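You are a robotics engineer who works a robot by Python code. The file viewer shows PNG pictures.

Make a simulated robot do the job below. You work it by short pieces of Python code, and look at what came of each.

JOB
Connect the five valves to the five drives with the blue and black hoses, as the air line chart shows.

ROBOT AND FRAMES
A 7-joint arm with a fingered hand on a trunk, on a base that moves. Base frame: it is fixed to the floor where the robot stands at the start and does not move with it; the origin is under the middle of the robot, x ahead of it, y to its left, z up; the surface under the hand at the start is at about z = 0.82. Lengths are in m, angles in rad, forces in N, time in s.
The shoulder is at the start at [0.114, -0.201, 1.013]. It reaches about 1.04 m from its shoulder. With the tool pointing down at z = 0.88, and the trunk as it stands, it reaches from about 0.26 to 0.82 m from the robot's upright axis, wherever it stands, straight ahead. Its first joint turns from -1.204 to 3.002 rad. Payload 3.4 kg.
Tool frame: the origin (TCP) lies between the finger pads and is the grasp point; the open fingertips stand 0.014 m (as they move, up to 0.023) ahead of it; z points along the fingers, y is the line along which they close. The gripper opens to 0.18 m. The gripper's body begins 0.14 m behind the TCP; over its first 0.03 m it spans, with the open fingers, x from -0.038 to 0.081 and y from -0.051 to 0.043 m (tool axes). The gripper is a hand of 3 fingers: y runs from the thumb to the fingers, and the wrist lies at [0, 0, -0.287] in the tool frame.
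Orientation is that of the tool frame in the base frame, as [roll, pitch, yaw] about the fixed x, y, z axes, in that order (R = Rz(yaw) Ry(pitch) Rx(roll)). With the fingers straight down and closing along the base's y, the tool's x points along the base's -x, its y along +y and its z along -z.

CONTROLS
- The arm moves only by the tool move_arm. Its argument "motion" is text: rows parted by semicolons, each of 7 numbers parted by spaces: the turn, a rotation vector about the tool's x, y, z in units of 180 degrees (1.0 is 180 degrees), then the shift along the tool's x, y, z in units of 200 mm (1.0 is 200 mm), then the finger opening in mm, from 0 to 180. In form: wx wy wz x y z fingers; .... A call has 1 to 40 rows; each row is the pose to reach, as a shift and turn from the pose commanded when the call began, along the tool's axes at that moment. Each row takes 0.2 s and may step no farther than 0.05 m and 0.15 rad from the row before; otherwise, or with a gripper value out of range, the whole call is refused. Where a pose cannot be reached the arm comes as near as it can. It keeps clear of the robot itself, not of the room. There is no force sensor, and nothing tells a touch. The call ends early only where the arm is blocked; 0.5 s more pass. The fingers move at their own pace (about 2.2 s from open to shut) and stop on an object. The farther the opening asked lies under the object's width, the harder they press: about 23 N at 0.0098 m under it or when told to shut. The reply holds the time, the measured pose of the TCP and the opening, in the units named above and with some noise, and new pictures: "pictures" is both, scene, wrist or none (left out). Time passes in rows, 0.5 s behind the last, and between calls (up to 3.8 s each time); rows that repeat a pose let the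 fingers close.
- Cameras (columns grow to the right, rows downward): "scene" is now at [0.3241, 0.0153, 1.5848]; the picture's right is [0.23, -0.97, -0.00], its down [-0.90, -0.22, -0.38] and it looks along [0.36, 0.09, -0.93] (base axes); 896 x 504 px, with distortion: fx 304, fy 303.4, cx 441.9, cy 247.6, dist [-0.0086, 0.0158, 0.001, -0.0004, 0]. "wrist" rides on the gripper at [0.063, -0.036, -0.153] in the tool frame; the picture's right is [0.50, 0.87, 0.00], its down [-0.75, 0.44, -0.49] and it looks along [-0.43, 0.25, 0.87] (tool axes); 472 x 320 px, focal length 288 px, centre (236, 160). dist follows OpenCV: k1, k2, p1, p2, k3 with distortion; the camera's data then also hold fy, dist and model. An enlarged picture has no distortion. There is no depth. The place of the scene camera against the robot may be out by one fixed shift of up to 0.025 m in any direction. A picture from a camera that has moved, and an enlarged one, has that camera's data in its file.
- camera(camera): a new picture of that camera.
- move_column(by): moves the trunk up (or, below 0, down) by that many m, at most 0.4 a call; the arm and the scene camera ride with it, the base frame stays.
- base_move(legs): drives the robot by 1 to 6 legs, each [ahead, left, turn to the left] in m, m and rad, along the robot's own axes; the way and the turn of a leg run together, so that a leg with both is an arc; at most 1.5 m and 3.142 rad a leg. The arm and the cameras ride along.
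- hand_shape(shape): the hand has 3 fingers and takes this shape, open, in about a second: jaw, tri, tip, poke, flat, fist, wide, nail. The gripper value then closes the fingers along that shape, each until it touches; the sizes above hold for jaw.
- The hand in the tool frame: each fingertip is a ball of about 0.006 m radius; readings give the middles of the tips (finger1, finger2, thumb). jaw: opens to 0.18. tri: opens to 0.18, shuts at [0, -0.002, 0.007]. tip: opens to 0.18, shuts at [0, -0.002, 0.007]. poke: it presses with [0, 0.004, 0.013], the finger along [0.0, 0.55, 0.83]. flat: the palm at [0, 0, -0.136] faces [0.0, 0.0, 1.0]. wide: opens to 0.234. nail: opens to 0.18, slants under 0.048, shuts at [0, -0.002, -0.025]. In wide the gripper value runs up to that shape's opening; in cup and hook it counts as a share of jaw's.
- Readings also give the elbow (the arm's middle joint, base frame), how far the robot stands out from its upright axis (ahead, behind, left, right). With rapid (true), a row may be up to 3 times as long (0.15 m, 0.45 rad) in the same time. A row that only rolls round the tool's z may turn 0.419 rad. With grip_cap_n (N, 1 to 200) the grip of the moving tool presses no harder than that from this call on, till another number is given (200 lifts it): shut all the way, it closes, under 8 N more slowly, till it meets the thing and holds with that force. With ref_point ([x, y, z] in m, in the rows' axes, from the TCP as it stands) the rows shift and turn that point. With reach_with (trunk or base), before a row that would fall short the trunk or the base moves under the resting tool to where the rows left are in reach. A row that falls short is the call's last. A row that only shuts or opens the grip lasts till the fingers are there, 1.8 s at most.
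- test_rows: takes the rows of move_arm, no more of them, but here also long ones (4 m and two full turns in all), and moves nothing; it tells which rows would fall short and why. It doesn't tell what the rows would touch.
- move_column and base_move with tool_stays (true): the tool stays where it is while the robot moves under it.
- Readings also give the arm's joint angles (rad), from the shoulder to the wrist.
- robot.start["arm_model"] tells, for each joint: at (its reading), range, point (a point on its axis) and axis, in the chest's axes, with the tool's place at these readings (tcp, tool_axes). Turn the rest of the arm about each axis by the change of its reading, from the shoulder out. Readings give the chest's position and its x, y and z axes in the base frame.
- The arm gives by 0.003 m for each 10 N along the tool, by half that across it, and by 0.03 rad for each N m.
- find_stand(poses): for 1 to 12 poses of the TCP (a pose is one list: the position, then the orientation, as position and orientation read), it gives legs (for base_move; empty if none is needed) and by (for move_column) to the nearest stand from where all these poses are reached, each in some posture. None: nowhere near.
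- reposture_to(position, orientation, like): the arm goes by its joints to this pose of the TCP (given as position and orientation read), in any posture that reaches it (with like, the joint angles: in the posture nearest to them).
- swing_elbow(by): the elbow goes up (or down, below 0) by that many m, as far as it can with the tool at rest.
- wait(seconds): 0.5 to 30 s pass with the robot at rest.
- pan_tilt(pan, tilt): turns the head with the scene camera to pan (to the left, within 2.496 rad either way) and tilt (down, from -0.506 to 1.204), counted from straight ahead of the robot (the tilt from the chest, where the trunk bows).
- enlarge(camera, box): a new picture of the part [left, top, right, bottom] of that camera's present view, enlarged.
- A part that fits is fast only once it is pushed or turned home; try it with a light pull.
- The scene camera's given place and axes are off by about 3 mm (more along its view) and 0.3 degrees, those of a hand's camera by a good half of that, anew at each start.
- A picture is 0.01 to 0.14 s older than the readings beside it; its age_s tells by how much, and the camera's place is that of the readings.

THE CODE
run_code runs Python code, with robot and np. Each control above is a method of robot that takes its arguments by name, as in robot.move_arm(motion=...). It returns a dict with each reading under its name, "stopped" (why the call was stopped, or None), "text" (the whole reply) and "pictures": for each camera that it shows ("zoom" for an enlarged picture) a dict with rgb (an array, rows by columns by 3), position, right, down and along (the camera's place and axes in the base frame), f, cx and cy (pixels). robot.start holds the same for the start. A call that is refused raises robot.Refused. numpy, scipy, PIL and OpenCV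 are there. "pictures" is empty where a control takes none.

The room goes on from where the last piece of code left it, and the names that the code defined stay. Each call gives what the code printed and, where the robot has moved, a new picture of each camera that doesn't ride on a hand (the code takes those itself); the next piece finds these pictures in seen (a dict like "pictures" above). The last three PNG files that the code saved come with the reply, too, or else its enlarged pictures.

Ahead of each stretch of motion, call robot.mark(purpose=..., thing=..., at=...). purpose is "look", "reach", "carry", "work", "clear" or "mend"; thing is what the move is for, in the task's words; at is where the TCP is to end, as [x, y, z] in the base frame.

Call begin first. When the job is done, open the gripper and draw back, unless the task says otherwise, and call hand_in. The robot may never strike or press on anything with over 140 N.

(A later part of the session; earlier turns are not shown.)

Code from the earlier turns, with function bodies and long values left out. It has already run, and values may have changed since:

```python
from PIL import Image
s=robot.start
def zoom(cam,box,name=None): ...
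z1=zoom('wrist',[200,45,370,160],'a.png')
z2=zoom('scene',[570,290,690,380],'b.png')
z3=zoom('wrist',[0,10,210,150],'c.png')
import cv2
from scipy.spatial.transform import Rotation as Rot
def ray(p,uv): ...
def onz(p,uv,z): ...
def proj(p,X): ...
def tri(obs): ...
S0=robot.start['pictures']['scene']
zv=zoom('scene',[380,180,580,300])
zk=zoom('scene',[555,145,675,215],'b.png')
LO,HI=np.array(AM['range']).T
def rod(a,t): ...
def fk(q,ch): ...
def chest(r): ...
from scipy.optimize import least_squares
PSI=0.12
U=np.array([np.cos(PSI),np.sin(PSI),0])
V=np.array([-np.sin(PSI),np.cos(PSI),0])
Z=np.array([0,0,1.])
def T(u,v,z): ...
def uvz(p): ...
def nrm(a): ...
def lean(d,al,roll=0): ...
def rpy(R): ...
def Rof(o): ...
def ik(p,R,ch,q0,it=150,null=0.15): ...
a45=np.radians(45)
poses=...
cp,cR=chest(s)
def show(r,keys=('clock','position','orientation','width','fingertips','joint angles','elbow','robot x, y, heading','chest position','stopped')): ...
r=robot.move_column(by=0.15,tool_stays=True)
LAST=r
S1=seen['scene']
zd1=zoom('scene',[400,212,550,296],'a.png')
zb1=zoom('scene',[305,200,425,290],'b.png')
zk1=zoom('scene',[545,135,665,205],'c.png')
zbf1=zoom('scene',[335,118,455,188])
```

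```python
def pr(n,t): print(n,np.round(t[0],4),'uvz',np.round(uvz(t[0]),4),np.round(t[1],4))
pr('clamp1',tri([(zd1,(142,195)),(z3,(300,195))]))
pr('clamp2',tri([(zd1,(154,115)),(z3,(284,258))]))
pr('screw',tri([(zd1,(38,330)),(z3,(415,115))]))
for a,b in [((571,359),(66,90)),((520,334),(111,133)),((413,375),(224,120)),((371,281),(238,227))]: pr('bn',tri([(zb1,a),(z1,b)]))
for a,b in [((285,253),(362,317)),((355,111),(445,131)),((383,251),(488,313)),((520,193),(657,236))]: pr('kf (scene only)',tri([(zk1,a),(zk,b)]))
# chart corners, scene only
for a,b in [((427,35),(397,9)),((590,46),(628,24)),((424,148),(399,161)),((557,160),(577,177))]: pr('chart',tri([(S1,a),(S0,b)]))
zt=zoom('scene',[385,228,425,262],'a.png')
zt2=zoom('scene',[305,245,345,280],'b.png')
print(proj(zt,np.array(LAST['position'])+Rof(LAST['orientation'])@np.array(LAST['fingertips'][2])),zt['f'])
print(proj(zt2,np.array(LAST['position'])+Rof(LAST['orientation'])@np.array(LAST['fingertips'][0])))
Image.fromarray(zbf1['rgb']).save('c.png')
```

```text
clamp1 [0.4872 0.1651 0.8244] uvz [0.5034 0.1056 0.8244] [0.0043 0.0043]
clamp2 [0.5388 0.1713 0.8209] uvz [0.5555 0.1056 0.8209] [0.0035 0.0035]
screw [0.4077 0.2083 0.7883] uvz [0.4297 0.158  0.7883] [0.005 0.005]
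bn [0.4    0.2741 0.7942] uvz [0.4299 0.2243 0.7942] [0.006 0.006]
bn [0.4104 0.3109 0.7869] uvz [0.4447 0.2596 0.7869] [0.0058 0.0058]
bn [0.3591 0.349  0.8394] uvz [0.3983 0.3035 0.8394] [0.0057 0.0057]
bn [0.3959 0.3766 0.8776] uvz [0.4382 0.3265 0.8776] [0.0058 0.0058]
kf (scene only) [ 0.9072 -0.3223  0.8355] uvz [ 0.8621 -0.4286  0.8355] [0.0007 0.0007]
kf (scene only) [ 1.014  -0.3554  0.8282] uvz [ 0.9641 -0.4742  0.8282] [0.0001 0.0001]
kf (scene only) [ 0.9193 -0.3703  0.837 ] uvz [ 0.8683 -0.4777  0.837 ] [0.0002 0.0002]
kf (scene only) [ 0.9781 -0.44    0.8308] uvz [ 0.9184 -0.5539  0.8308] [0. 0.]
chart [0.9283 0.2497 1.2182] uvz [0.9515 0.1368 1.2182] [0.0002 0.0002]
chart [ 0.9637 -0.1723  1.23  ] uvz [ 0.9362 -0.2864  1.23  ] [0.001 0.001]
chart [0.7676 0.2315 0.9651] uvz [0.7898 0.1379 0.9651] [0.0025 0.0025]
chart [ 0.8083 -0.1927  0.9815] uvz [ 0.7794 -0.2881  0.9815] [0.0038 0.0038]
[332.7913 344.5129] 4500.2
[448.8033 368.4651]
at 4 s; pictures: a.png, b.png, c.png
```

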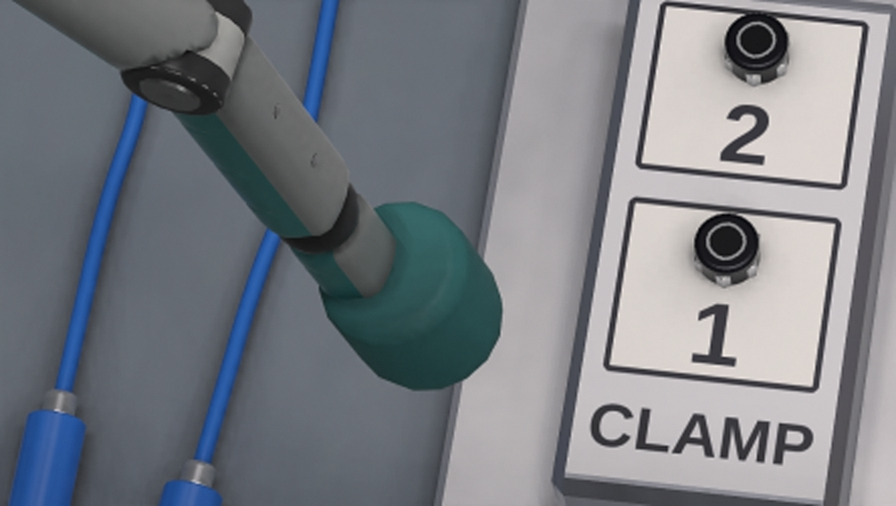

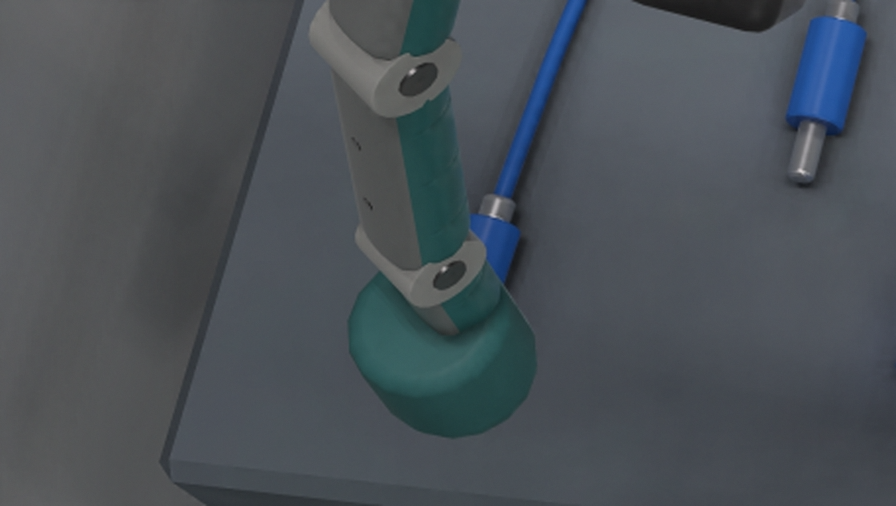

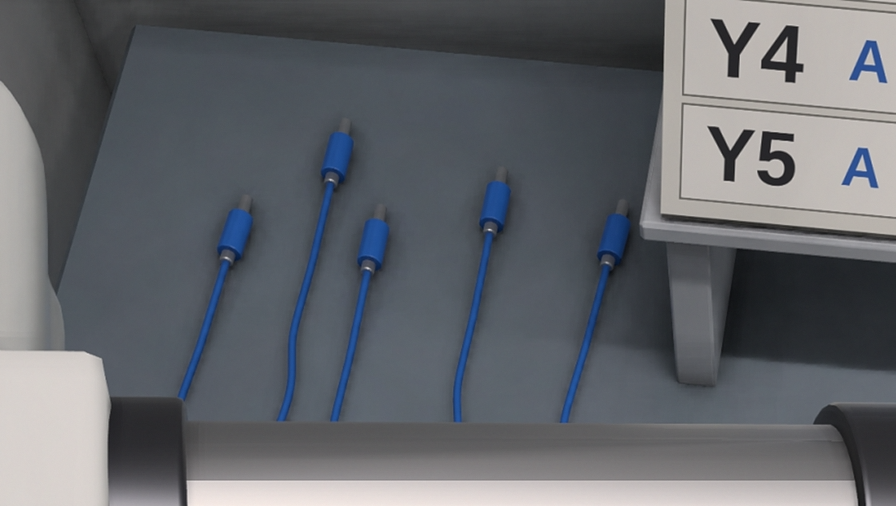

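```python
cp,cR=chest(LAST);qn=np.array(LAST['joint angles'])
def stand(x,y,h):
    Rz=rod(Z,h-0.003); return (Rz@(cp-np.array([-0.0046,-0.0013,0]))+np.array([x,y,0]),Rz@cR)
poses['d5']=(T(.535,-.255,.89),lean(-U,0));poses['d3']=(T(.485,-.075,.89),lean(-U,0));poses['bside']=(T(.55,.22,.83),lean(V-0.5*U,a45))
for st in [(0.06,0.15,0.12),(0.09,0.18,0.12),(0.05,0.13,0.3),(0.07,0.2,0.2)]:
    ch=stand(*st); print(st,'shoulder',uvz(fk(qn,ch)[2][1]))
    for k in ['bn1','bn5','bf2','bf5','bside','d1','d3','d5','v1','v5','kn1','kside']:
        p,R=poses[k];q,e,m=ik(p,R,ch,qn); print('  ',k,np.round(q,2),round(e,3),round(m,2),'elbow',np.round(uvz(fk(q,ch)[2][3]),2))
```

```text
(0.06, 0.15, 0.12) shoulder [ 0.1301 -0.0589  1.1652]
   bn1 [ 1.6   0.21 -1.72  1.68  2.27 -1.53  1.4 ] 0.0 0.48 elbow [ 0.51 -0.11  1.14]
   bn5 [ 1.48 -0.25 -1.59  1.22  2.17 -1.62  1.48] 0.0 0.15 elbow [0.49 0.07 1.1 ]
   bf2 [ 1.47  0.08 -1.78  1.28  0.62 -1.15 -1.61] 0.0 0.48 elbow [ 0.51 -0.06  1.08]
   bf5 [ 1.43 -0.27 -1.77  0.95  0.65 -1.18 -1.62] 0.0 0.14 elbow [0.48 0.07 1.07]
   bside [ 1.52  0.65 -1.63  1.89  2.06 -0.96  2.12] 0.0 0.62 elbow [ 0.45 -0.27  1.12]
   d1 [ 1.96  0.58 -1.82  2.41  1.68 -1.33  1.78] 0.0 0.11 elbow [ 0.46 -0.24  1.26]
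   d3 [ 1.92  1.15 -1.8   2.51  1.63 -1.49  1.35] 0.001 0.0 elbow [ 0.31 -0.4   1.2 ]
   d5 [ 1.79  1.43 -1.66  2.22  1.6  -1.58  0.78] 0.0 0.3 elbow [ 0.21 -0.44  1.17]
   v1 [ 1.85  0.58 -1.79  1.68  1.71 -1.44 -2.07] 0.0 0.57 elbow [ 0.46 -0.24  1.22]
   v5 [ 1.82  0.89 -1.76  1.65  1.66 -1.5  -2.39] 0.0 0.51 elbow [ 0.39 -0.34  1.2 ]
   kn1 [ 1.91  1.08 -2.24  1.48  1.98 -1.88  0.3 ] 0.0 0.13 elbow [ 0.33 -0.39  1.19]
   kside [ 1.89  0.98 -2.25  1.88  1.36 -1.83 -0.22] 0.0 0.18 elbow [ 0.36 -0.37  1.2 ]
(0.09, 0.18, 0.12) shoulder [ 0.1635 -0.0327  1.1652]
   bn1 [ 1.6   0.3  -1.73  1.85  2.25 -1.47  1.45] 0.0 0.53 elbow [ 0.54 -0.12  1.14]
   bn5 [ 1.48 -0.15 -1.6   1.44  2.17 -1.54  1.57] 0.0 0.25 elbow [0.53 0.05 1.09]
   bf2 [ 1.48  0.19 -1.8   1.48  0.58 -1.21 -1.54] 0.0 0.59 elbow [ 0.54 -0.08  1.09]
   bf5 [ 1.44 -0.13 -1.77  1.23  0.6  -1.28 -1.52] 0.0 0.27 elbow [0.53 0.05 1.07]
   bside [ 1.54  0.75 -1.68  2.02  2.05 -0.92  2.14] 0.0 0.49 elbow [ 0.46 -0.27  1.12]
   d1 [ 1.97  0.66 -1.82  2.51  1.66 -1.34  1.83] 0.01 0.0 elbow [ 0.47 -0.25  1.26]
   d3 [ 1.9   1.29 -1.77  2.51  1.62 -1.53  1.31] 0.046 0.0 elbow [ 0.3  -0.39  1.19]
   d5 [ 1.68  1.55 -1.55  2.27  1.59 -1.6   0.73] 0.0 0.24 elbow [ 0.2  -0.42  1.17]
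   v1 [ 1.86  0.69 -1.79  1.83  1.69 -1.44 -2.03] 0.0 0.56 elbow [ 0.48 -0.25  1.22]
   v5 [ 1.82  1.   -1.74  1.77  1.64 -1.51 -2.39] 0.0 0.49 elbow [ 0.39 -0.34  1.2 ]
   kn1 [ 1.93  1.19 -2.24  1.55  1.91 -1.9   0.29] 0.0 0.11 elbow [ 0.33 -0.38  1.19]
   kside [ 1.89  1.1  -2.25  1.97  1.29 -1.86 -0.23] 0.0 0.15 elbow [ 0.36 -0.37  1.19]
(0.05, 0.13, 0.3) shoulder [ 0.1529 -0.0649  1.1652]
   bn1 [ 1.59  0.39 -1.7   1.75  2.26 -1.49  1.45] 0.0 0.52 elbow [ 0.53 -0.12  1.13]
   bn5 [ 1.5  -0.07 -1.59  1.28  2.2  -1.56  1.51] 0.0 0.33 elbow [0.51 0.06 1.1 ]
   bf2 [ 1.49  0.27 -1.79  1.37  0.62 -1.19 -1.54] 0.0 0.67 elbow [ 0.53 -0.07  1.09]
   bf5 [ 1.46 -0.07 -1.77  1.06  0.66 -1.22 -1.54] 0.0 0.33 elbow [0.51 0.06 1.08]
   bside [ 1.53  0.84 -1.65  1.97  2.04 -0.9   2.17] 0.0 0.54 elbow [ 0.47 -0.28  1.12]
   d1 [ 1.96  0.74 -1.83  2.46  1.66 -1.37  1.86] 0.0 0.05 elbow [ 0.48 -0.25  1.25]
   d3 [ 1.87  1.36 -1.74  2.51  1.62 -1.55  1.4 ] 0.034 0.0 elbow [ 0.33 -0.41  1.18]
   d5 [ 1.57  1.66 -1.44  2.29  1.6  -1.59  0.81] 0.0 0.22 elbow [ 0.22 -0.45  1.17]
   v1 [ 1.85  0.79 -1.78  1.77  1.68 -1.46 -2.01] 0.0 0.54 elbow [ 0.48 -0.26  1.21]
   v5 [ 1.8   1.12 -1.71  1.75  1.62 -1.54 -2.34] 0.0 0.47 elbow [ 0.4  -0.36  1.19]
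   kn1 [ 1.93  1.36 -2.19  1.59  1.91 -1.94  0.38] 0.0 0.07 elbow [ 0.32 -0.41  1.18]
   kside [ 1.9   1.23 -2.24  1.97  1.32 -1.9  -0.18] 0.0 0.11 elbow [ 0.37 -0.39  1.18]
(0.07, 0.2, 0.2) shoulder [ 0.1619 -0.0056  1.1652]
   bn1 [ 1.62  0.44 -1.75  1.89  2.26 -1.47  1.42] 0.0 0.53 elbow [ 0.53 -0.11  1.14]
   bn5 [ 1.51  0.   -1.62  1.52  2.2  -1.5   1.56] 0.0 0.4 elbow [0.54 0.06 1.1 ]
   bf2 [ 1.49  0.33 -1.8   1.53  0.58 -1.19 -1.54] 0.0 0.73 elbow [ 0.53 -0.07  1.09]
   bf5 [ 1.47  0.02 -1.79  1.32  0.62 -1.27 -1.49] 0.0 0.42 elbow [0.54 0.05 1.08]
   bside [ 1.52  0.88 -1.64  2.03  2.07 -0.96  2.09] 0.0 0.48 elbow [ 0.45 -0.26  1.12]
   d1 [ 1.96  0.83 -1.83  2.51  1.65 -1.39  1.77] 0.024 0.0 elbow [ 0.45 -0.25  1.24]
   d3 [ 1.82  1.44 -1.68  2.51  1.62 -1.58  1.22] 0.036 0.0 elbow [ 0.27 -0.38  1.17]
   d5 [ 1.56  1.65 -1.43  2.22  1.6  -1.59  0.65] 0.0 0.29 elbow [ 0.19 -0.39  1.17]
   v1 [ 1.85  0.82 -1.78  1.83  1.67 -1.47 -2.08] 0.0 0.54 elbow [ 0.46 -0.24  1.21]
   v5 [ 1.79  1.11 -1.71  1.73  1.62 -1.54 -2.45] 0.0 0.47 elbow [ 0.38 -0.32  1.19]
   kn1 [ 1.92  1.27 -2.23  1.47  1.86 -1.93  0.22] 0.0 0.08 elbow [ 0.33 -0.35  1.18]
   kside [ 1.85  1.24 -2.2   1.93  1.22 -1.88 -0.31] 0.0 0.13 elbow [ 0.34 -0.35  1.17]
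at 4 s; pictures: none, as the robot has not moved
```

```python
WV=[]  # wrist views
def wrist():
    return robot.camera(camera='wrist')['pictures']['wrist']
r=robot.base_move(legs=[[0.054,0.152,0.117]],tool_stays=True);print(r['text']);LAST=r
```

```text
clock: 7.9
position: [0.3493, 0.2708, 1.1123]
orientation: [-3.141, 0.0, -3.137]
width: 0.18
shape: tip
fingertips: [[0.0824, 0.0478, 0.0069], [-0.0833, 0.0481, 0.0068], [-0.0003, -0.0961, 0.0074]]
joint angles: [2.037, 0.244, -1.14, 2.183, 2.169, -1.756, 0.621]
elbow: [0.4725, -0.0624, 1.3171]
trunk travel left (down, up): [-0.276, 0.267]
robot x, y, heading: [0.0425, 0.1536, 0.117]
stands out: [0.487, 0.28, 0.269, 0.348]
chest position: [0.0768, 0.1545, 1.1696]
chest axes: [[0.9881, 0.1186, -0.098], [-0.119, 0.9929, 0.002], [0.0976, 0.0097, 0.9952]]
head pan, tilt: [0.237, 1.182]
at 8 s; pictures: scene
```

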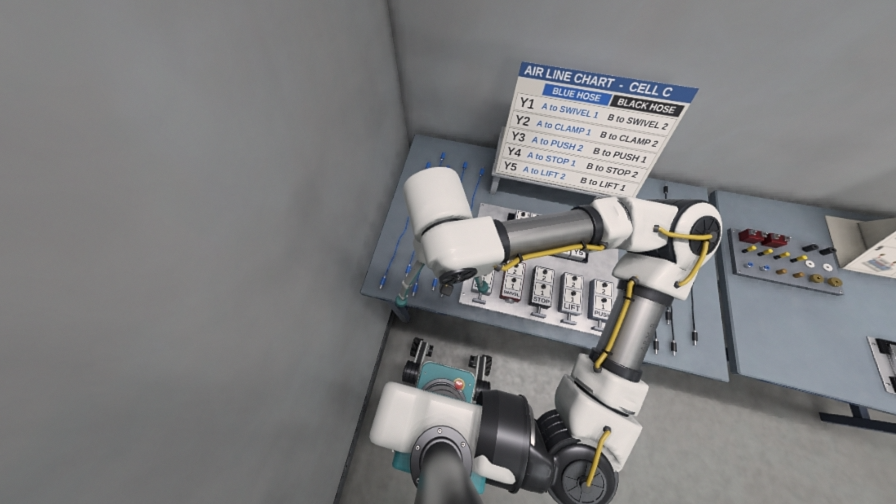

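```python
from scipy.interpolate import CubicSpline, PchipInterpolator
from scipy.spatial.transform import RotationSpline, Slerp
S2=seen['scene']
zd2=zoom('scene',[455,245,635,346])
def pose(r): return np.array(r['position']),Rof(r['orientation'])
CMD=[*pose(LAST),180.]
def plan(wps,vmax=0.045,wmax=0.13,ease=True,hold=0):
    """wps: list of (p,R,width); smooth path through them, gives world rows"""
    P=[CMD[0]]+[np.array(w[0],float) for w in wps];Rs=[CMD[1]]+[w[1] for w in wps];Wd=[CMD[2]]+[float(w[2]) for w in wps]
    ang=[Rot.from_matrix(Rs[i].T@Rs[i+1]).magnitude() for i in range(len(wps))]
    seg=[max(np.linalg.norm(P[i+1]-P[i])/vmax,ang[i]/wmax,0.3) for i in range(len(wps))]
    t=np.r_[0,np.cumsum(seg)];tt=np.linspace(0,t[-1],400)
    pp=PchipInterpolator(t,np.array(P))(tt) if len(P)>2 else P[0]+np.outer(tt/t[-1],P[1]-P[0])
    RR=Slerp(t,Rot.from_matrix(np.array(Rs)))(tt);ww=np.interp(tt,t,Wd)
    ds=np.maximum(np.linalg.norm(np.diff(pp,axis=0),axis=1)/vmax,(RR[:-1].inv()*RR[1:]).magnitude()/wmax)+1e-9
    sc=np.r_[0,np.cumsum(ds)];L=sc[-1]
    n=max(1,int(np.ceil(L+(1.5 if ease and L>1.5 else 0))))
    v=np.ones(n)
    if ease and n>=4: v[0]=0.55;v[-1]=0.35;v[-2]=0.75
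    c=np.cumsum(v)/v.sum()*L;ti=np.interp(c,sc,tt)
    Ri=Slerp(t,Rot.from_matrix(np.array(Rs)))(np.clip(ti,0,t[-1])).as_matrix()
    rows=[(np.array([np.interp(x,tt,pp[:,j]) for j in range(3)]),Ri[k],float(np.interp(x,tt,ww))) for k,x in enumerate(ti)]
    rows[-1]=(P[-1],Rs[-1],Wd[-1])
    return rows+[rows[-1]]*hold
def text(rows):
    out=[];prev=np.zeros(3)
    for p,R,w in rows:
        rv=Rot.from_matrix(CMD[1].T@R).as_rotvec()
        n=np.linalg.norm(rv)
        if n>1e-6:
            alt=rv*(1-2*np.pi/n)
            if np.linalg.norm(alt-prev)<np.linalg.norm(rv-prev): rv=alt
        prev=rv
        d=CMD[1].T@(p-CMD[0])/0.2
        out.append(' '.join('%.5f'%x for x in np.r_[rv/np.pi,d])+' %.1f'%w)
    return '; '.join(out)
def send(rows,**kw):
    global LAST,CMD
    while rows:
        part,rows=rows[:40],rows[40:]
        r=robot.move_arm(motion=text(part),**kw);LAST=r
        CMD=[part[-1][0].copy(),part[-1][1].copy(),part[-1][2]]
        if r['stopped']: print('STOPPED',r['stopped'],r['text']);break
    p,R=pose(r)
    print('t',r['clock'],'uvz',uvz(p),'err mm',np.round((p-CMD[0])*1e3,1),'rot',np.round(Rot.from_matrix(R@CMD[1].T).as_rotvec(),3),'w',r['width'],'q',r['joint angles'],'tips',r['fingertips'])
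    return r
def test(rows): 
    t=robot.test_rows(motion=text(rows[:40]))['text'];print(len(rows),'rows:',t);return t
def go(wps,check=False,**kw):
    pk={k:kw.pop(k) for k in ('vmax','wmax','ease','hold') if k in kw}
    rows=plan(wps,**pk)
    if check: test(rows)
    return send(rows,**kw)
def wview(name=None):
    p=wrist();p['pose']=pose(LAST);p['tips']=np.array(LAST['fingertips'])
    if name: Image.fromarray(p['rgb']).save(name)
    return p
G1=np.array([0.387,0.273,0.828]);Rg=lean(-U,a45)
hover=G1-0.08*Rg[:,2]+0.02*Z
Rm=Slerp([0,1],Rot.from_matrix([CMD[1],Rg]))(0.6).as_matrix()
mid=CMD[0]*0.45+hover*0.55
test(plan([(mid,Rm,70),(hover,Rg,40)]))
r=go([(mid,Rm,70)])
W1=wview('a.png'); zW1=zoom('wrist',[0,0,236,160],'b.png')
Image.fromarray(zd2['rgb']).save('c.png')
```

```text
14 rows: every row is in reach
fingertips at the last pose, as now bent (base frame): [[0.462, 0.366, 0.867], [0.481, 0.202, 0.867], [0.37, 0.272, 0.968]]
t 11.1 uvz [0.4314 0.2261 0.9981] err mm [0.3 0.4 0.1] rot [ 0.002 -0.    -0.   ] w 0.0699 q [1.881, 0.175, -1.489, 1.784, 2.29, -1.752, 1.075] tips [[0.0354, 0.0197, 0.0066], [-0.0346, 0.0204, 0.0068], [0.0004, -0.0401, 0.0075]]
at 11 s; pictures: scene, a.png, b.png, c.png
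```

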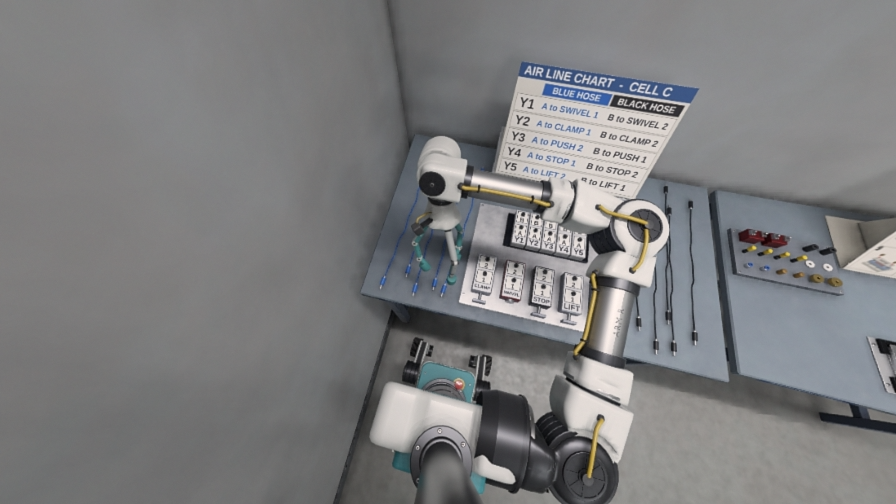

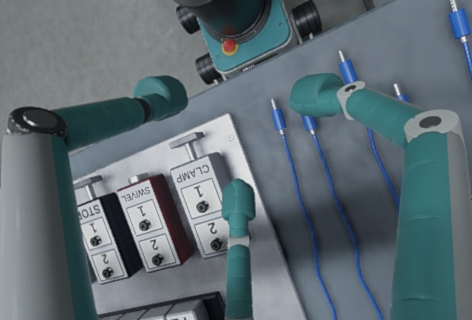

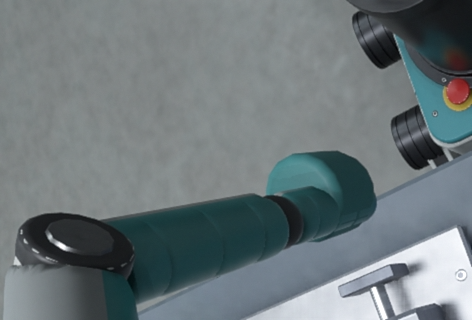

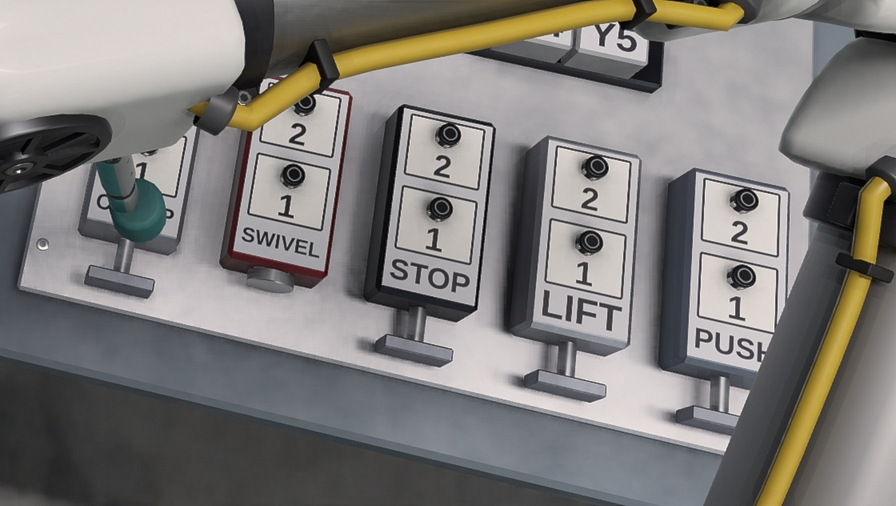

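```python
def mark_img(p,pts,name,col=(255,0,0),scale=2):
    im=cv2.resize(p['rgb'],None,fx=scale,fy=scale,interpolation=cv2.INTER_CUBIC)
    for X in pts:
        u,v=proj(p,X); cv2.drawMarker(im,(int(round((u+.5)*scale-.5)),int(round((v+.5)*scale-.5))),col,cv2.MARKER_CROSS,10,1)
    Image.fromarray(im).save(name); return im
def tipsw(r=None):
    r=r or LAST; p,R=pose(r); return p+np.array(r['fingertips'])@R.T
w1a=zoom('wrist',[255,45,375,145]); mark_img(w1a,tipsw(),'a.png')
w1b=zoom('wrist',[130,160,270,275]); mark_img(w1b,tipsw(),'b.png')
s3=zoom('scene',[400,225,500,300]); mark_img(s3,tipsw(),'c.png',scale=1)
s3d=zoom('scene',[460,200,620,320])
```

```text
at 11 s; pictures: a.png, b.png, c.png
```

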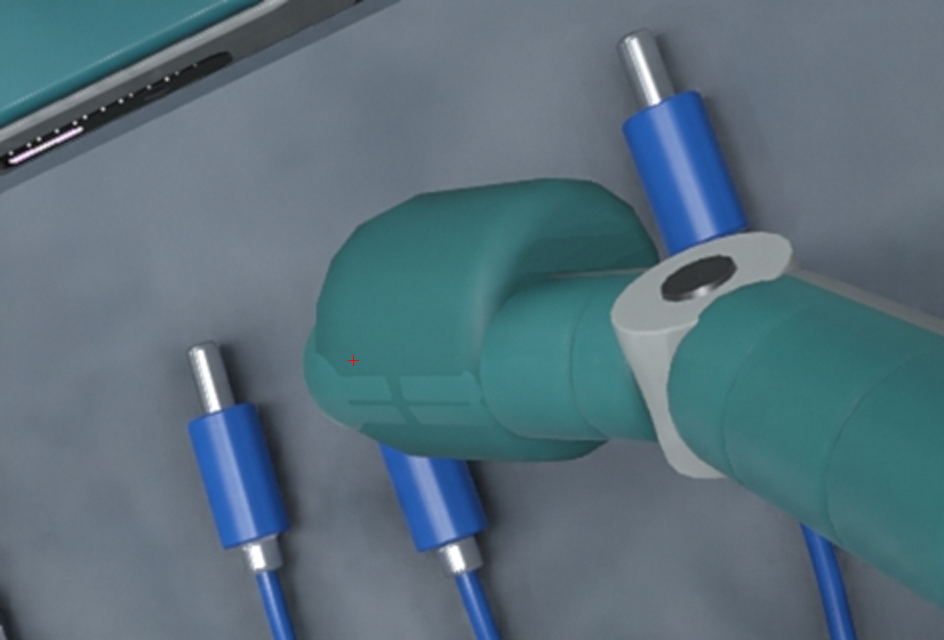

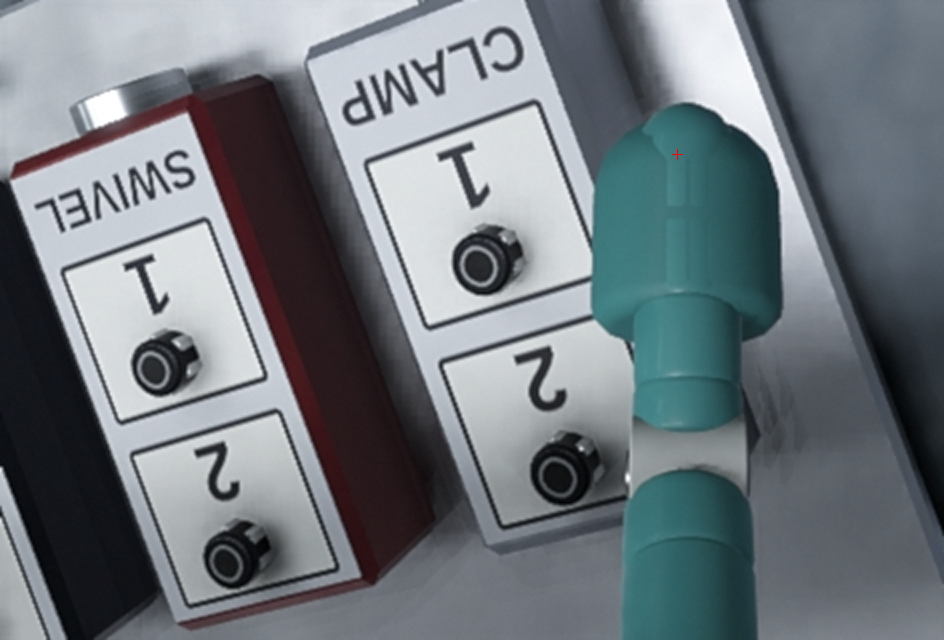

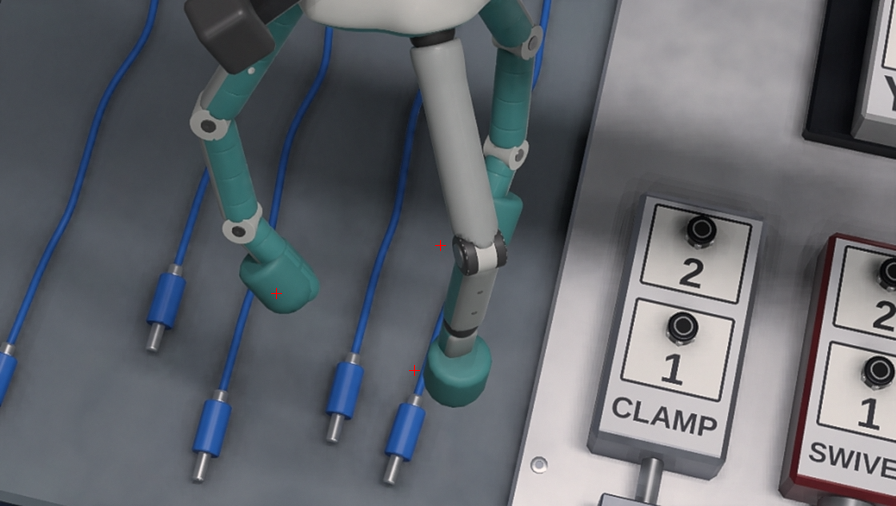

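```python
from scipy.ndimage import map_coordinates, gaussian_filter
from scipy.optimize import minimize
def gray(p): return cv2.cvtColor(p['rgb'],cv2.COLOR_RGB2GRAY).astype(float)
TH=np.linspace(0,2*np.pi,48,endpoint=False);CIRC=np.stack([np.cos(TH),np.sin(TH),0*TH],1)
def ring(p,uv0,z=0.86,search=12,rr=0.0041):
    g=gaussian_filter(gray(p),0.6);X=onz(p,uv0,z);c=proj(p,X)
    e=proj(p,X+rr*CIRC)-c
    def sc(x):
        o=np.array(x[:2]);k=x[2]
        f=lambda m:map_coordinates(g,(o+e*k*m)[:,::-1].T,order=1,mode='nearest')
        return np.mean(np.clip(f(1)-0.5*f(0.68)-0.5*f(1.32),-30,70))-0.15*np.mean(f(0.35))
    best=max(((sc((uv0[0]+a,uv0[1]+b,1)),a,b) for a in range(-search,search+1) for b in range(-search,search+1)))
    r=minimize(lambda x:-sc(x),[uv0[0]+best[1],uv0[1]+best[2],1],method='Nelder-Mead',options=dict(initial_simplex=np.array([uv0[0]+best[1],uv0[1]+best[2],1])+np.array([[0,0,0],[.7,0,0],[0,.7,0],[0,0,.05]]),xatol=.01,fatol=.01))
    return r.x[:2],r.x[2],-r.fun
OBS=[]  # (kind,picture,name,uv)
def addring(kind,p,name,uv,search=4):
    c,k,q=ring(p,uv,search=search);OBS.append((kind,p,name,c));print(name,np.round(c,1),round(k,2),round(q),end=' | ')
for n,uv in dict(Y1B=(296,128),Y2B=(370,135),Y3B=(444,143),Y4B=(520,151),Y5B=(596,159),Y1A=(287,197),Y2A=(363,205),Y3A=(439,213),Y4A=(516,221),Y5A=(593,229)).items(): addring('s',zv,n,uv)
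for n,uv in dict(C1=(142,195),C2=(154,115),W1=(310,213),W2=(319,131),S1=(478,230),S2=(485,149),L1=(649,248),L2=(652,166)).items(): addring('s',zd1,n,uv)
for n,uv in dict(W1=(293,173),S1=(441,207),S2=(449,132),L1=(591,241),L2=(596,165),P1=(743,275),P2=(746,199)).items(): addring('s',zd2,n,uv)
for n,uv in dict(C1=(683,326),C2=(702,229)).items(): addring('s',s3,n,uv)
for n,uv in dict(C1=(300,195),C2=(284,258)).items(): addring('w',z3,n,uv)
for n,uv in dict(C1=(240,132),C2=(278,236),W1=(77,184),W2=(114,279)).items(): addring('w',w1b,n,uv)
w1c=zoom('wrist',[60,205,160,295],'a.png')
Image.fromarray(s3d['rgb']).save('b.png')
```

```text
Y1B [295.8 127.1] 0.97 61 | Y2B [370.2 134.6] 0.98 64 | Y3B [445.  142.2] 0.98 64 | Y4B [520.2 149.6] 0.98 64 | Y5B [596.  157.5] 0.98 65 | Y1A [286.9 197. ] 0.99 64 | Y2A [362.9 204.9] 0.98 64 | Y3A [439.6 212.8] 0.99 65 | Y4A [516.6 220.8] 0.99 65 | Y5A [594.  228.7] 1.0 65 | C1 [141.4 194.4] 0.96 66 | C2 [153.2 113.4] 0.96 66 | W1 [309.2 212.2] 0.98 65 | W2 [318.5 130.4] 0.98 66 | S1 [479.  230.3] 0.98 65 | S2 [485.  147.7] 0.99 66 | L1 [649.5 248.5] 0.96 65 | L2 [652.6 165.1] 0.98 65 | W1 [293.9 173.7] 0.96 61 | S1 [441.5 206.8] 0.96 58 | S2 [450. 133.] 0.96 63 | L1 [591.6 240.6] 0.96 60 | L2 [597.4 165.4] 0.97 62 | P1 [744.6 274.9] 0.96 64 | P2 [747.4 198.5] 0.97 65 | C1 [683.4 325. ] 0.97 65 | C2 [701.6 228.3] 0.97 46 | C1 [297.6 196.3] 0.95 59 | C2 [281.7 260.4] 0.95 56 | C1 [238.6 133.1] 0.96 64 | C2 [278.4 238.2] 0.96 52 | W1 [ 76.2 184.4] 0.95 63 | W2 [112.7 281.3] 0.96 52 |
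at 11 s; pictures: a.png, b.png
```

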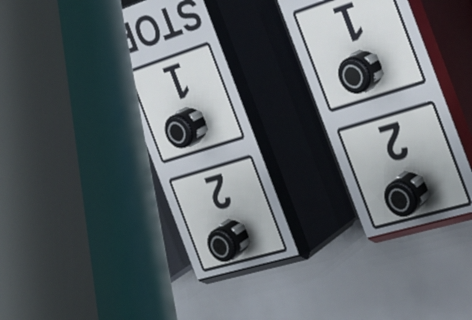

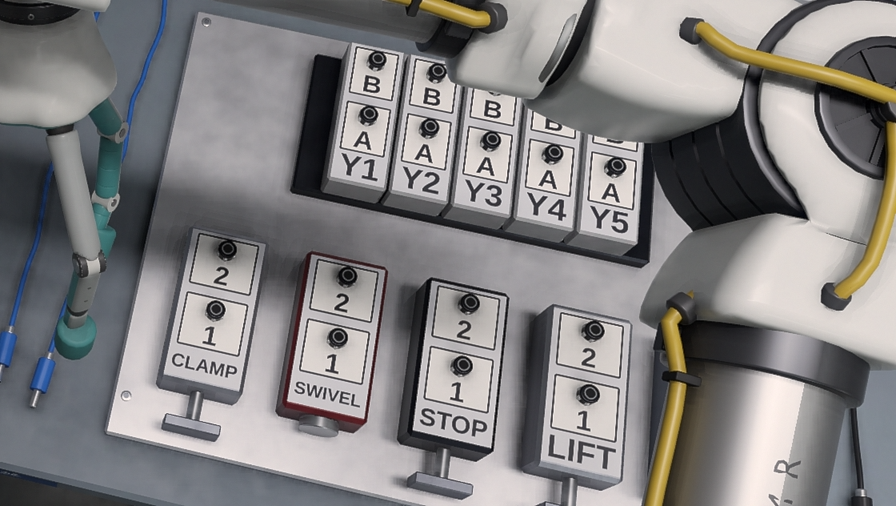

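```python
for n,uv in dict(S1=(179,131),S2=(224,242)).items(): addring('w',w1c,n,uv)
for n,uv in dict(Y1B=(377,59),Y2B=(437,71),Y1A=(369,114),Y2A=(429,127),Y3A=(491,140),Y4A=(553,152),Y5A=(618,166),C1=(215,308),C2=(227,249),W1=(338,335),W2=(347,275),S1=(462,365),S2=(469,302),L1=(589,393),L2=(593,329)).items(): addring('s',s3d,n,uv)
OBS+= [('s',zd1,'screw',(38,330)),('w',z3,'screw',(415,115)),('s',s3,'screw',(539,464)),('s',zv,'screw2',(102,103)),('s',s3d,'screw2',(206,21)),
 ('s',zb1,'bn1',(571,359)),('w',z1,'bn1',(66,90)),('w',w1a,'bn1',(119,238)),('s',s3,'bn1',(405,431)),
 ('s',zb1,'bn2',(520,334)),('w',z1,'bn2',(111,133)),('s',s3,'bn2',(344,390)),
 ('s',zb1,'bn3',(413,375)),('w',z1,'bn3',(224,120)),('s',s3,'bn3',(211,428)),
 ('s',zb1,'bn4',(371,281)),('w',z1,'bn4',(238,227)),('s',s3,'bn4',(166,299)),
 ('w',w1a,'bn1tip',(101,174)),('w',z1,'bn1tip',(85,49)),('s',s3,'bn1tip',(390,481)),
 ('w',w1a,'bn3tip',(317,19)),('w',z1,'bn3tip',(244,79)),('s',s3,'bn3tip',(199,477))]
CAL={'s':np.zeros(6),'w':np.zeros(6)}
def cal(p,kind,c=None,extra=None):
    c=CAL[kind] if c is None else c
    if extra is not None: c=c+extra
    Rc=np.stack([p['right'],p['down'],p['along']],1);Rc=Rot.from_matrix(Rc).as_matrix()
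    q=dict(p);q['position']=np.array(p['position'])+Rc@c[:3];R2=Rc@Rot.from_rotvec(c[3:]).as_matrix()
    q['right'],q['down'],q['along']=R2.T;return q
def ba(OBS,verbose=True,extra_res=None):
    names=sorted({o[2] for o in OBS});views={}
    for o in OBS: views.setdefault((o[0],)+tuple(np.round(np.r_[o[1]['position'],o[1]['along']],5)),len(views))
    vid=[views[(o[0],)+tuple(np.round(np.r_[o[1]['position'],o[1]['along']],5))] for o in OBS]
    X0=[]
    for n in names:
        o=[o for o in OBS if o[2]==n][0];X0.append(onz(cal(o[1],o[0]),o[3],0.85))
    nv=len(views);vs=np.array([[.0004]*3+[.001]*3]*nv).ravel()
    def res(x):
        cs,cw=x[:6],x[6:12];ex=x[12:12+6*nv].reshape(nv,6);X=x[12+6*nv:].reshape(-1,3);out=[]
        cache={}
        for (k,p,n,uv),vi in zip(OBS,vid):
            if id(p) not in cache: cache[id(p)]=cal(p,k,cs if k=='s' else cw,ex[vi])
            out+=list((proj(cache[id(p)],X[names.index(n)])-uv)/(0.4 if len(n)<=3 and n[0].isupper() else 1.2))
        out+=list(cs/np.r_[[.015]*3,[.005]*3])+list(cw/np.r_[.002,.002,.003,[.003]*3])+list(ex.ravel()/vs)
        for grp in ([n for n in names if n[0]=='Y'],[n for n in names if len(n)==2],[n for n in names if len(n)==3 and n[0]=='b']):
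            zz=np.array([X[names.index(n)][2] for n in grp]);out+=list((zz-zz.mean())/0.0003)
        if extra_res: out+=list(extra_res(cs,cw))
        return np.array(out)
    x0=np.r_[CAL['s'],CAL['w'],np.zeros(6*nv),np.ravel(X0)]
    r=least_squares(res,x0,x_scale=0.001,loss='soft_l1');x=r.x
    CAL['s'],CAL['w']=x[:6],x[6:12];X=x[12+6*nv:].reshape(-1,3)
    cov=np.linalg.pinv(r.jac.T@r.jac);sd=np.sqrt(np.diag(cov))
    if verbose:
        print('\nrms',np.sqrt(np.mean(r.fun**2)),'scene',x[:6],'wrist',x[6:12],'sd',sd[:12]);print(np.round(x[12:12+6*nv].reshape(nv,6)*1e3,1))
        for i,(n,p) in enumerate(zip(names,X)): print(n,uvz(p),sd[12+6*nv+3*i:][:3])
    return dict(zip(names,X))
PTS=ba(OBS)
```

```text
S1 [176.5 132.3] 0.96 65 | S2 [219.3 246.2] 0.95 60 | Y1B [377.6  57.9] 0.96 45 | Y2B [437.8  70.2] 0.96 47 | Y1A [369.1 112.9] 0.97 51 | Y2A [430.2 125.6] 0.97 52 | Y3A [492.  138.5] 0.96 55 | Y4A [554.3 151.5] 0.96 54 | Y5A [617.1 164.6] 0.96 55 | C1 [215.7 308.5] 0.96 51 | C2 [227.3 248.1] 0.97 30 | W1 [338.4 336.1] 0.96 57 | W2 [347.8 274.8] 0.96 39 | S1 [463.3 364.2] 0.96 55 | S2 [470.4 301.8] 0.96 41 | L1 [590.2 392.7] 0.96 52 | L2 [595.  329.1] 0.96 50 | 
rms 0.3108801077859181 scene [-0.0103  0.0056  0.0187  0.0009 -0.0033 -0.0046] wrist [-0.0007  0.0001 -0.0002  0.0005 -0.001  -0.0014] sd [0.0023 0.0035 0.0044 0.0034 0.0024 0.0026 0.0016 0.0016 0.0019 0.0024 0.002  0.0027]
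[[-0.   0.1  0.  -0.5 -0.   0.2]
 [-0.1  0.1 -0.  -0.6 -0.5 -0.2]
 [ 0.  -0.1  0.   0.5  0.1 -0.1]
 [ 0.  -0.1  0.   0.7  0.3  0. ]
 [-0.1  0.1 -0.1 -0.  -0.1 -0.6]
 [ 0.  -0.1  0.1  0.1 -0.   0.4]]
C1 [0.482  0.113  0.8699] [0.0014 0.0013 0.0026]
C2 [0.5286 0.1135 0.8699] [0.0016 0.0013 0.0026]
L1 [ 0.4837 -0.1494  0.8699] [0.0019 0.0021 0.0026]
L2 [ 0.5306 -0.1491  0.8699] [0.002  0.0021 0.0026]
P1 [ 0.4844 -0.2369  0.8699] [0.0021 0.0026 0.0026]
P2 [ 0.5311 -0.2366  0.8699] [0.0022 0.0026 0.0026]
S1 [ 0.4832 -0.062   0.8698] [0.0017 0.0017 0.0026]
S2 [ 0.53   -0.0617  0.8698] [0.0018 0.0018 0.0026]
W1 [0.4825 0.0256 0.8699] [0.0016 0.0014 0.0026]
W2 [0.5293 0.0259 0.8698] [0.0017 0.0015 0.0026]
Y1A [0.6597 0.0301 0.8727] [0.003  0.0015 0.006 ]
Y1B [0.7079 0.0304 0.8727] [0.0033 0.0016 0.006 ]
Y2A [ 0.66   -0.0159  0.8727] [0.0031 0.0015 0.006 ]
Y2B [ 0.7082 -0.0156  0.8727] [0.0033 0.0016 0.006 ]
Y3A [ 0.6603 -0.062   0.8727] [0.0032 0.0016 0.006 ]
Y3B [ 0.7084 -0.0616  0.8727] [0.0034 0.0017 0.006 ]
Y4A [ 0.6606 -0.1081  0.8727] [0.0033 0.0017 0.006 ]
Y4B [ 0.7088 -0.1076  0.8727] [0.0035 0.0018 0.006 ]
Y5A [ 0.6609 -0.1541  0.8727] [0.0034 0.0019 0.006 ]
Y5B [ 0.709  -0.1538  0.8727] [0.0036 0.002  0.006 ]
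bn1 [0.4169 0.2237 0.8276] [0.0013 0.0013 0.0031]
bn1tip [0.393  0.2251 0.8262] [0.0014 0.0013 0.0032]
bn2 [0.429  0.2554 0.8276] [0.0014 0.0014 0.0031]
bn3 [0.3976 0.31   0.8276] [0.0014 0.0016 0.0031]
bn3tip [0.3738 0.3091 0.8282] [0.0014 0.0015 0.0031]
bn4 [0.4512 0.347  0.8276] [0.0014 0.0017 0.0031]
screw [0.4168 0.1613 0.8249] [0.0017 0.0013 0.0045]
screw2 [0.7383 0.164  0.8229] [0.0041 0.002  0.0076]
at 11 s; pictures: none, as the robot has not moved
```

```python
wa=cal(w1a,'w')
c=[onz(wa,np.array(uv)/2-0.25,0.8276) for uv in [(189,423),(254,405),(223,548),(288,528),(203,342),(188,352),(219,343),(246,572),(280,565),(257,574),(277,570)]]
n=np.linalg.norm
print('body w',n(c[0]-c[1]),n(c[2]-c[3]),'len',n((c[0]+c[1]-c[2]-c[3])/2),'stem len',n(c[4]-(c[0]+c[1])/2),'stem w',n(c[5]-c[6]),'collar w',n(c[7]-c[8]),'collar len',n((c[7]+c[8]-c[2]-c[3])/2),'hose',n(c[9]-c[10]))
zz=cal(z2,'s')
c=[onz(zz,uv,0.8276) for uv in [(358,405),(396,407),(356,343),(392,344),(379,440),(370,425),(388,425),(362,333),(381,333),(372,329),(363,300),(374,300)]]
print('body w',n(c[0]-c[1]),n(c[2]-c[3]),'len',n((c[0]+c[1]-c[2]-c[3])/2),'stem len',n(c[4]-(c[0]+c[1])/2),'stem w',n(c[5]-c[6]),'collar w',n(c[7]-c[8]),'collar len',n(c[9]-(c[2]+c[3])/2),'hose',n(c[10]-c[11]))
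p,R=pose(LAST)
for a,b in [((w1a,(349,138)),(s3,(239,231))),((W1,(430,122)),(s3,(207,125)))]:
    X,e=tri([(cal(a[0],'w'),a[1]),(cal(b[0],'s'),b[1])]);x=R.T@(X-p);print(x,'r',x[:2]@[.866,.5],'side',x[:2]@[.5,-.866],e)
mark_img(cal(s3,'s'),tipsw(),'c.png',scale=1);
```

```text
body w 0.012150235871851206 0.012267905334438476 len 0.0231322150900179 stem len 0.013310743175399875 stem w 0.0058065259985024065 collar w 0.006273747015777974 collar len 0.005663539007770027 hose 0.0036824464077806675
body w 0.015238842647485444 0.01468661893649799 len 0.0243488182369713 stem len 0.012959445284751358 stem w 0.007258860999159158 collar w 0.007810189667622368 collar len 0.005677533079315225 hose 0.004553252338730019
[ 0.0577  0.0274 -0.0216] r 0.06361966016789854 side 0.00513753446020873 [5.358505707047259e-05, 5.358505707034741e-05]
[ 0.064   0.0325 -0.0708] r 0.0716675881221074 side 0.0038204349554314416 [0.00013252208276722592, 0.00013252208276722316]
at 11 s; pictures: c.png
```

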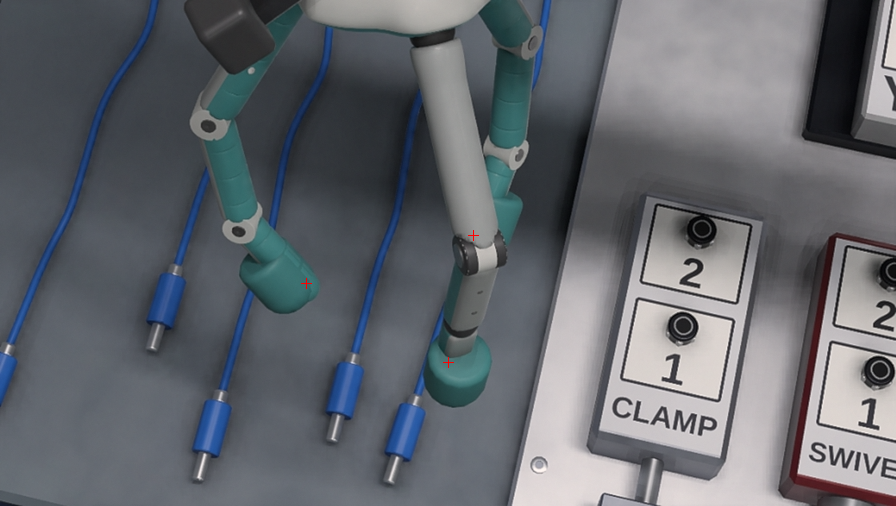

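```python
def rtip(w): return w/2+0.005*1e3
def tcp_for(Pp,R,w): return Pp-R@np.array([0,rtip(w)/2e3,0.007])
c1=PTS['bn1'].copy();d1=nrm((PTS['bn1tip']-c1)*[1,1,0])
Rg=lean(d1,a45);Pp=c1-0.005*d1
hov=tcp_for(Pp-0.05*d1+0.025*Z,Rg,26)
r=go([(hov,Rg,26)],check=True)
W2=wview('a.png')
def zoomat(cam,X,half=0.03,kind=None,minpx=None):
    base=WB() if cam=='wrist' else SB()
    c=cal(base,cam[0]);uv=proj(c,X);dep=(np.array(X)-c['position'])@c['along'];h=max(half*c['f']/dep,minpx or (26.7 if cam=='wrist' else 42))
    H,Wd=base['rgb'].shape[:2];hw=h*Wd/H
    x0=min(max(uv[0]-hw,0),Wd-2*hw);y0=min(max(uv[1]-h,0),H-2*h)
    return zoom(cam,[int(round(x0)),int(round(y0)),int(round(x0+2*hw)),int(round(y0+2*h))])
WB=lambda:wrist()
SB=lambda:robot.camera(camera='scene')['pictures']['scene']
w2a=zoomat('wrist',(c1+tipsw().mean(0))/2,0.045);mark_img(cal(w2a,'w'),list(tipsw())+[c1,PTS['bn1tip'],PTS['bn2']],'b.png')
s4=zoomat('scene',c1,0.08);mark_img(cal(s4,'s'),tipsw(),'c.png',scale=1);
```

```text
7 rows: every row is in reach
fingertips at the last pose, as now bent (base frame): [[0.447, 0.312, 0.846], [0.452, 0.242, 0.845], [0.406, 0.274, 0.889]]
t 13.0 uvz [0.4707 0.2221 0.8643] err mm [0.1 1.5 0.4] rot [ 0.004  0.004 -0.004] w 0.0256 q [1.656, 0.195, -1.696, 1.48, 2.335, -1.635, 1.319] tips [[0.0171, 0.0097, 0.0079], [-0.0162, 0.0104, 0.0069], [-0.0003, -0.0191, 0.007]]
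at 13 s; pictures: scene, a.png, b.png, c.png
```

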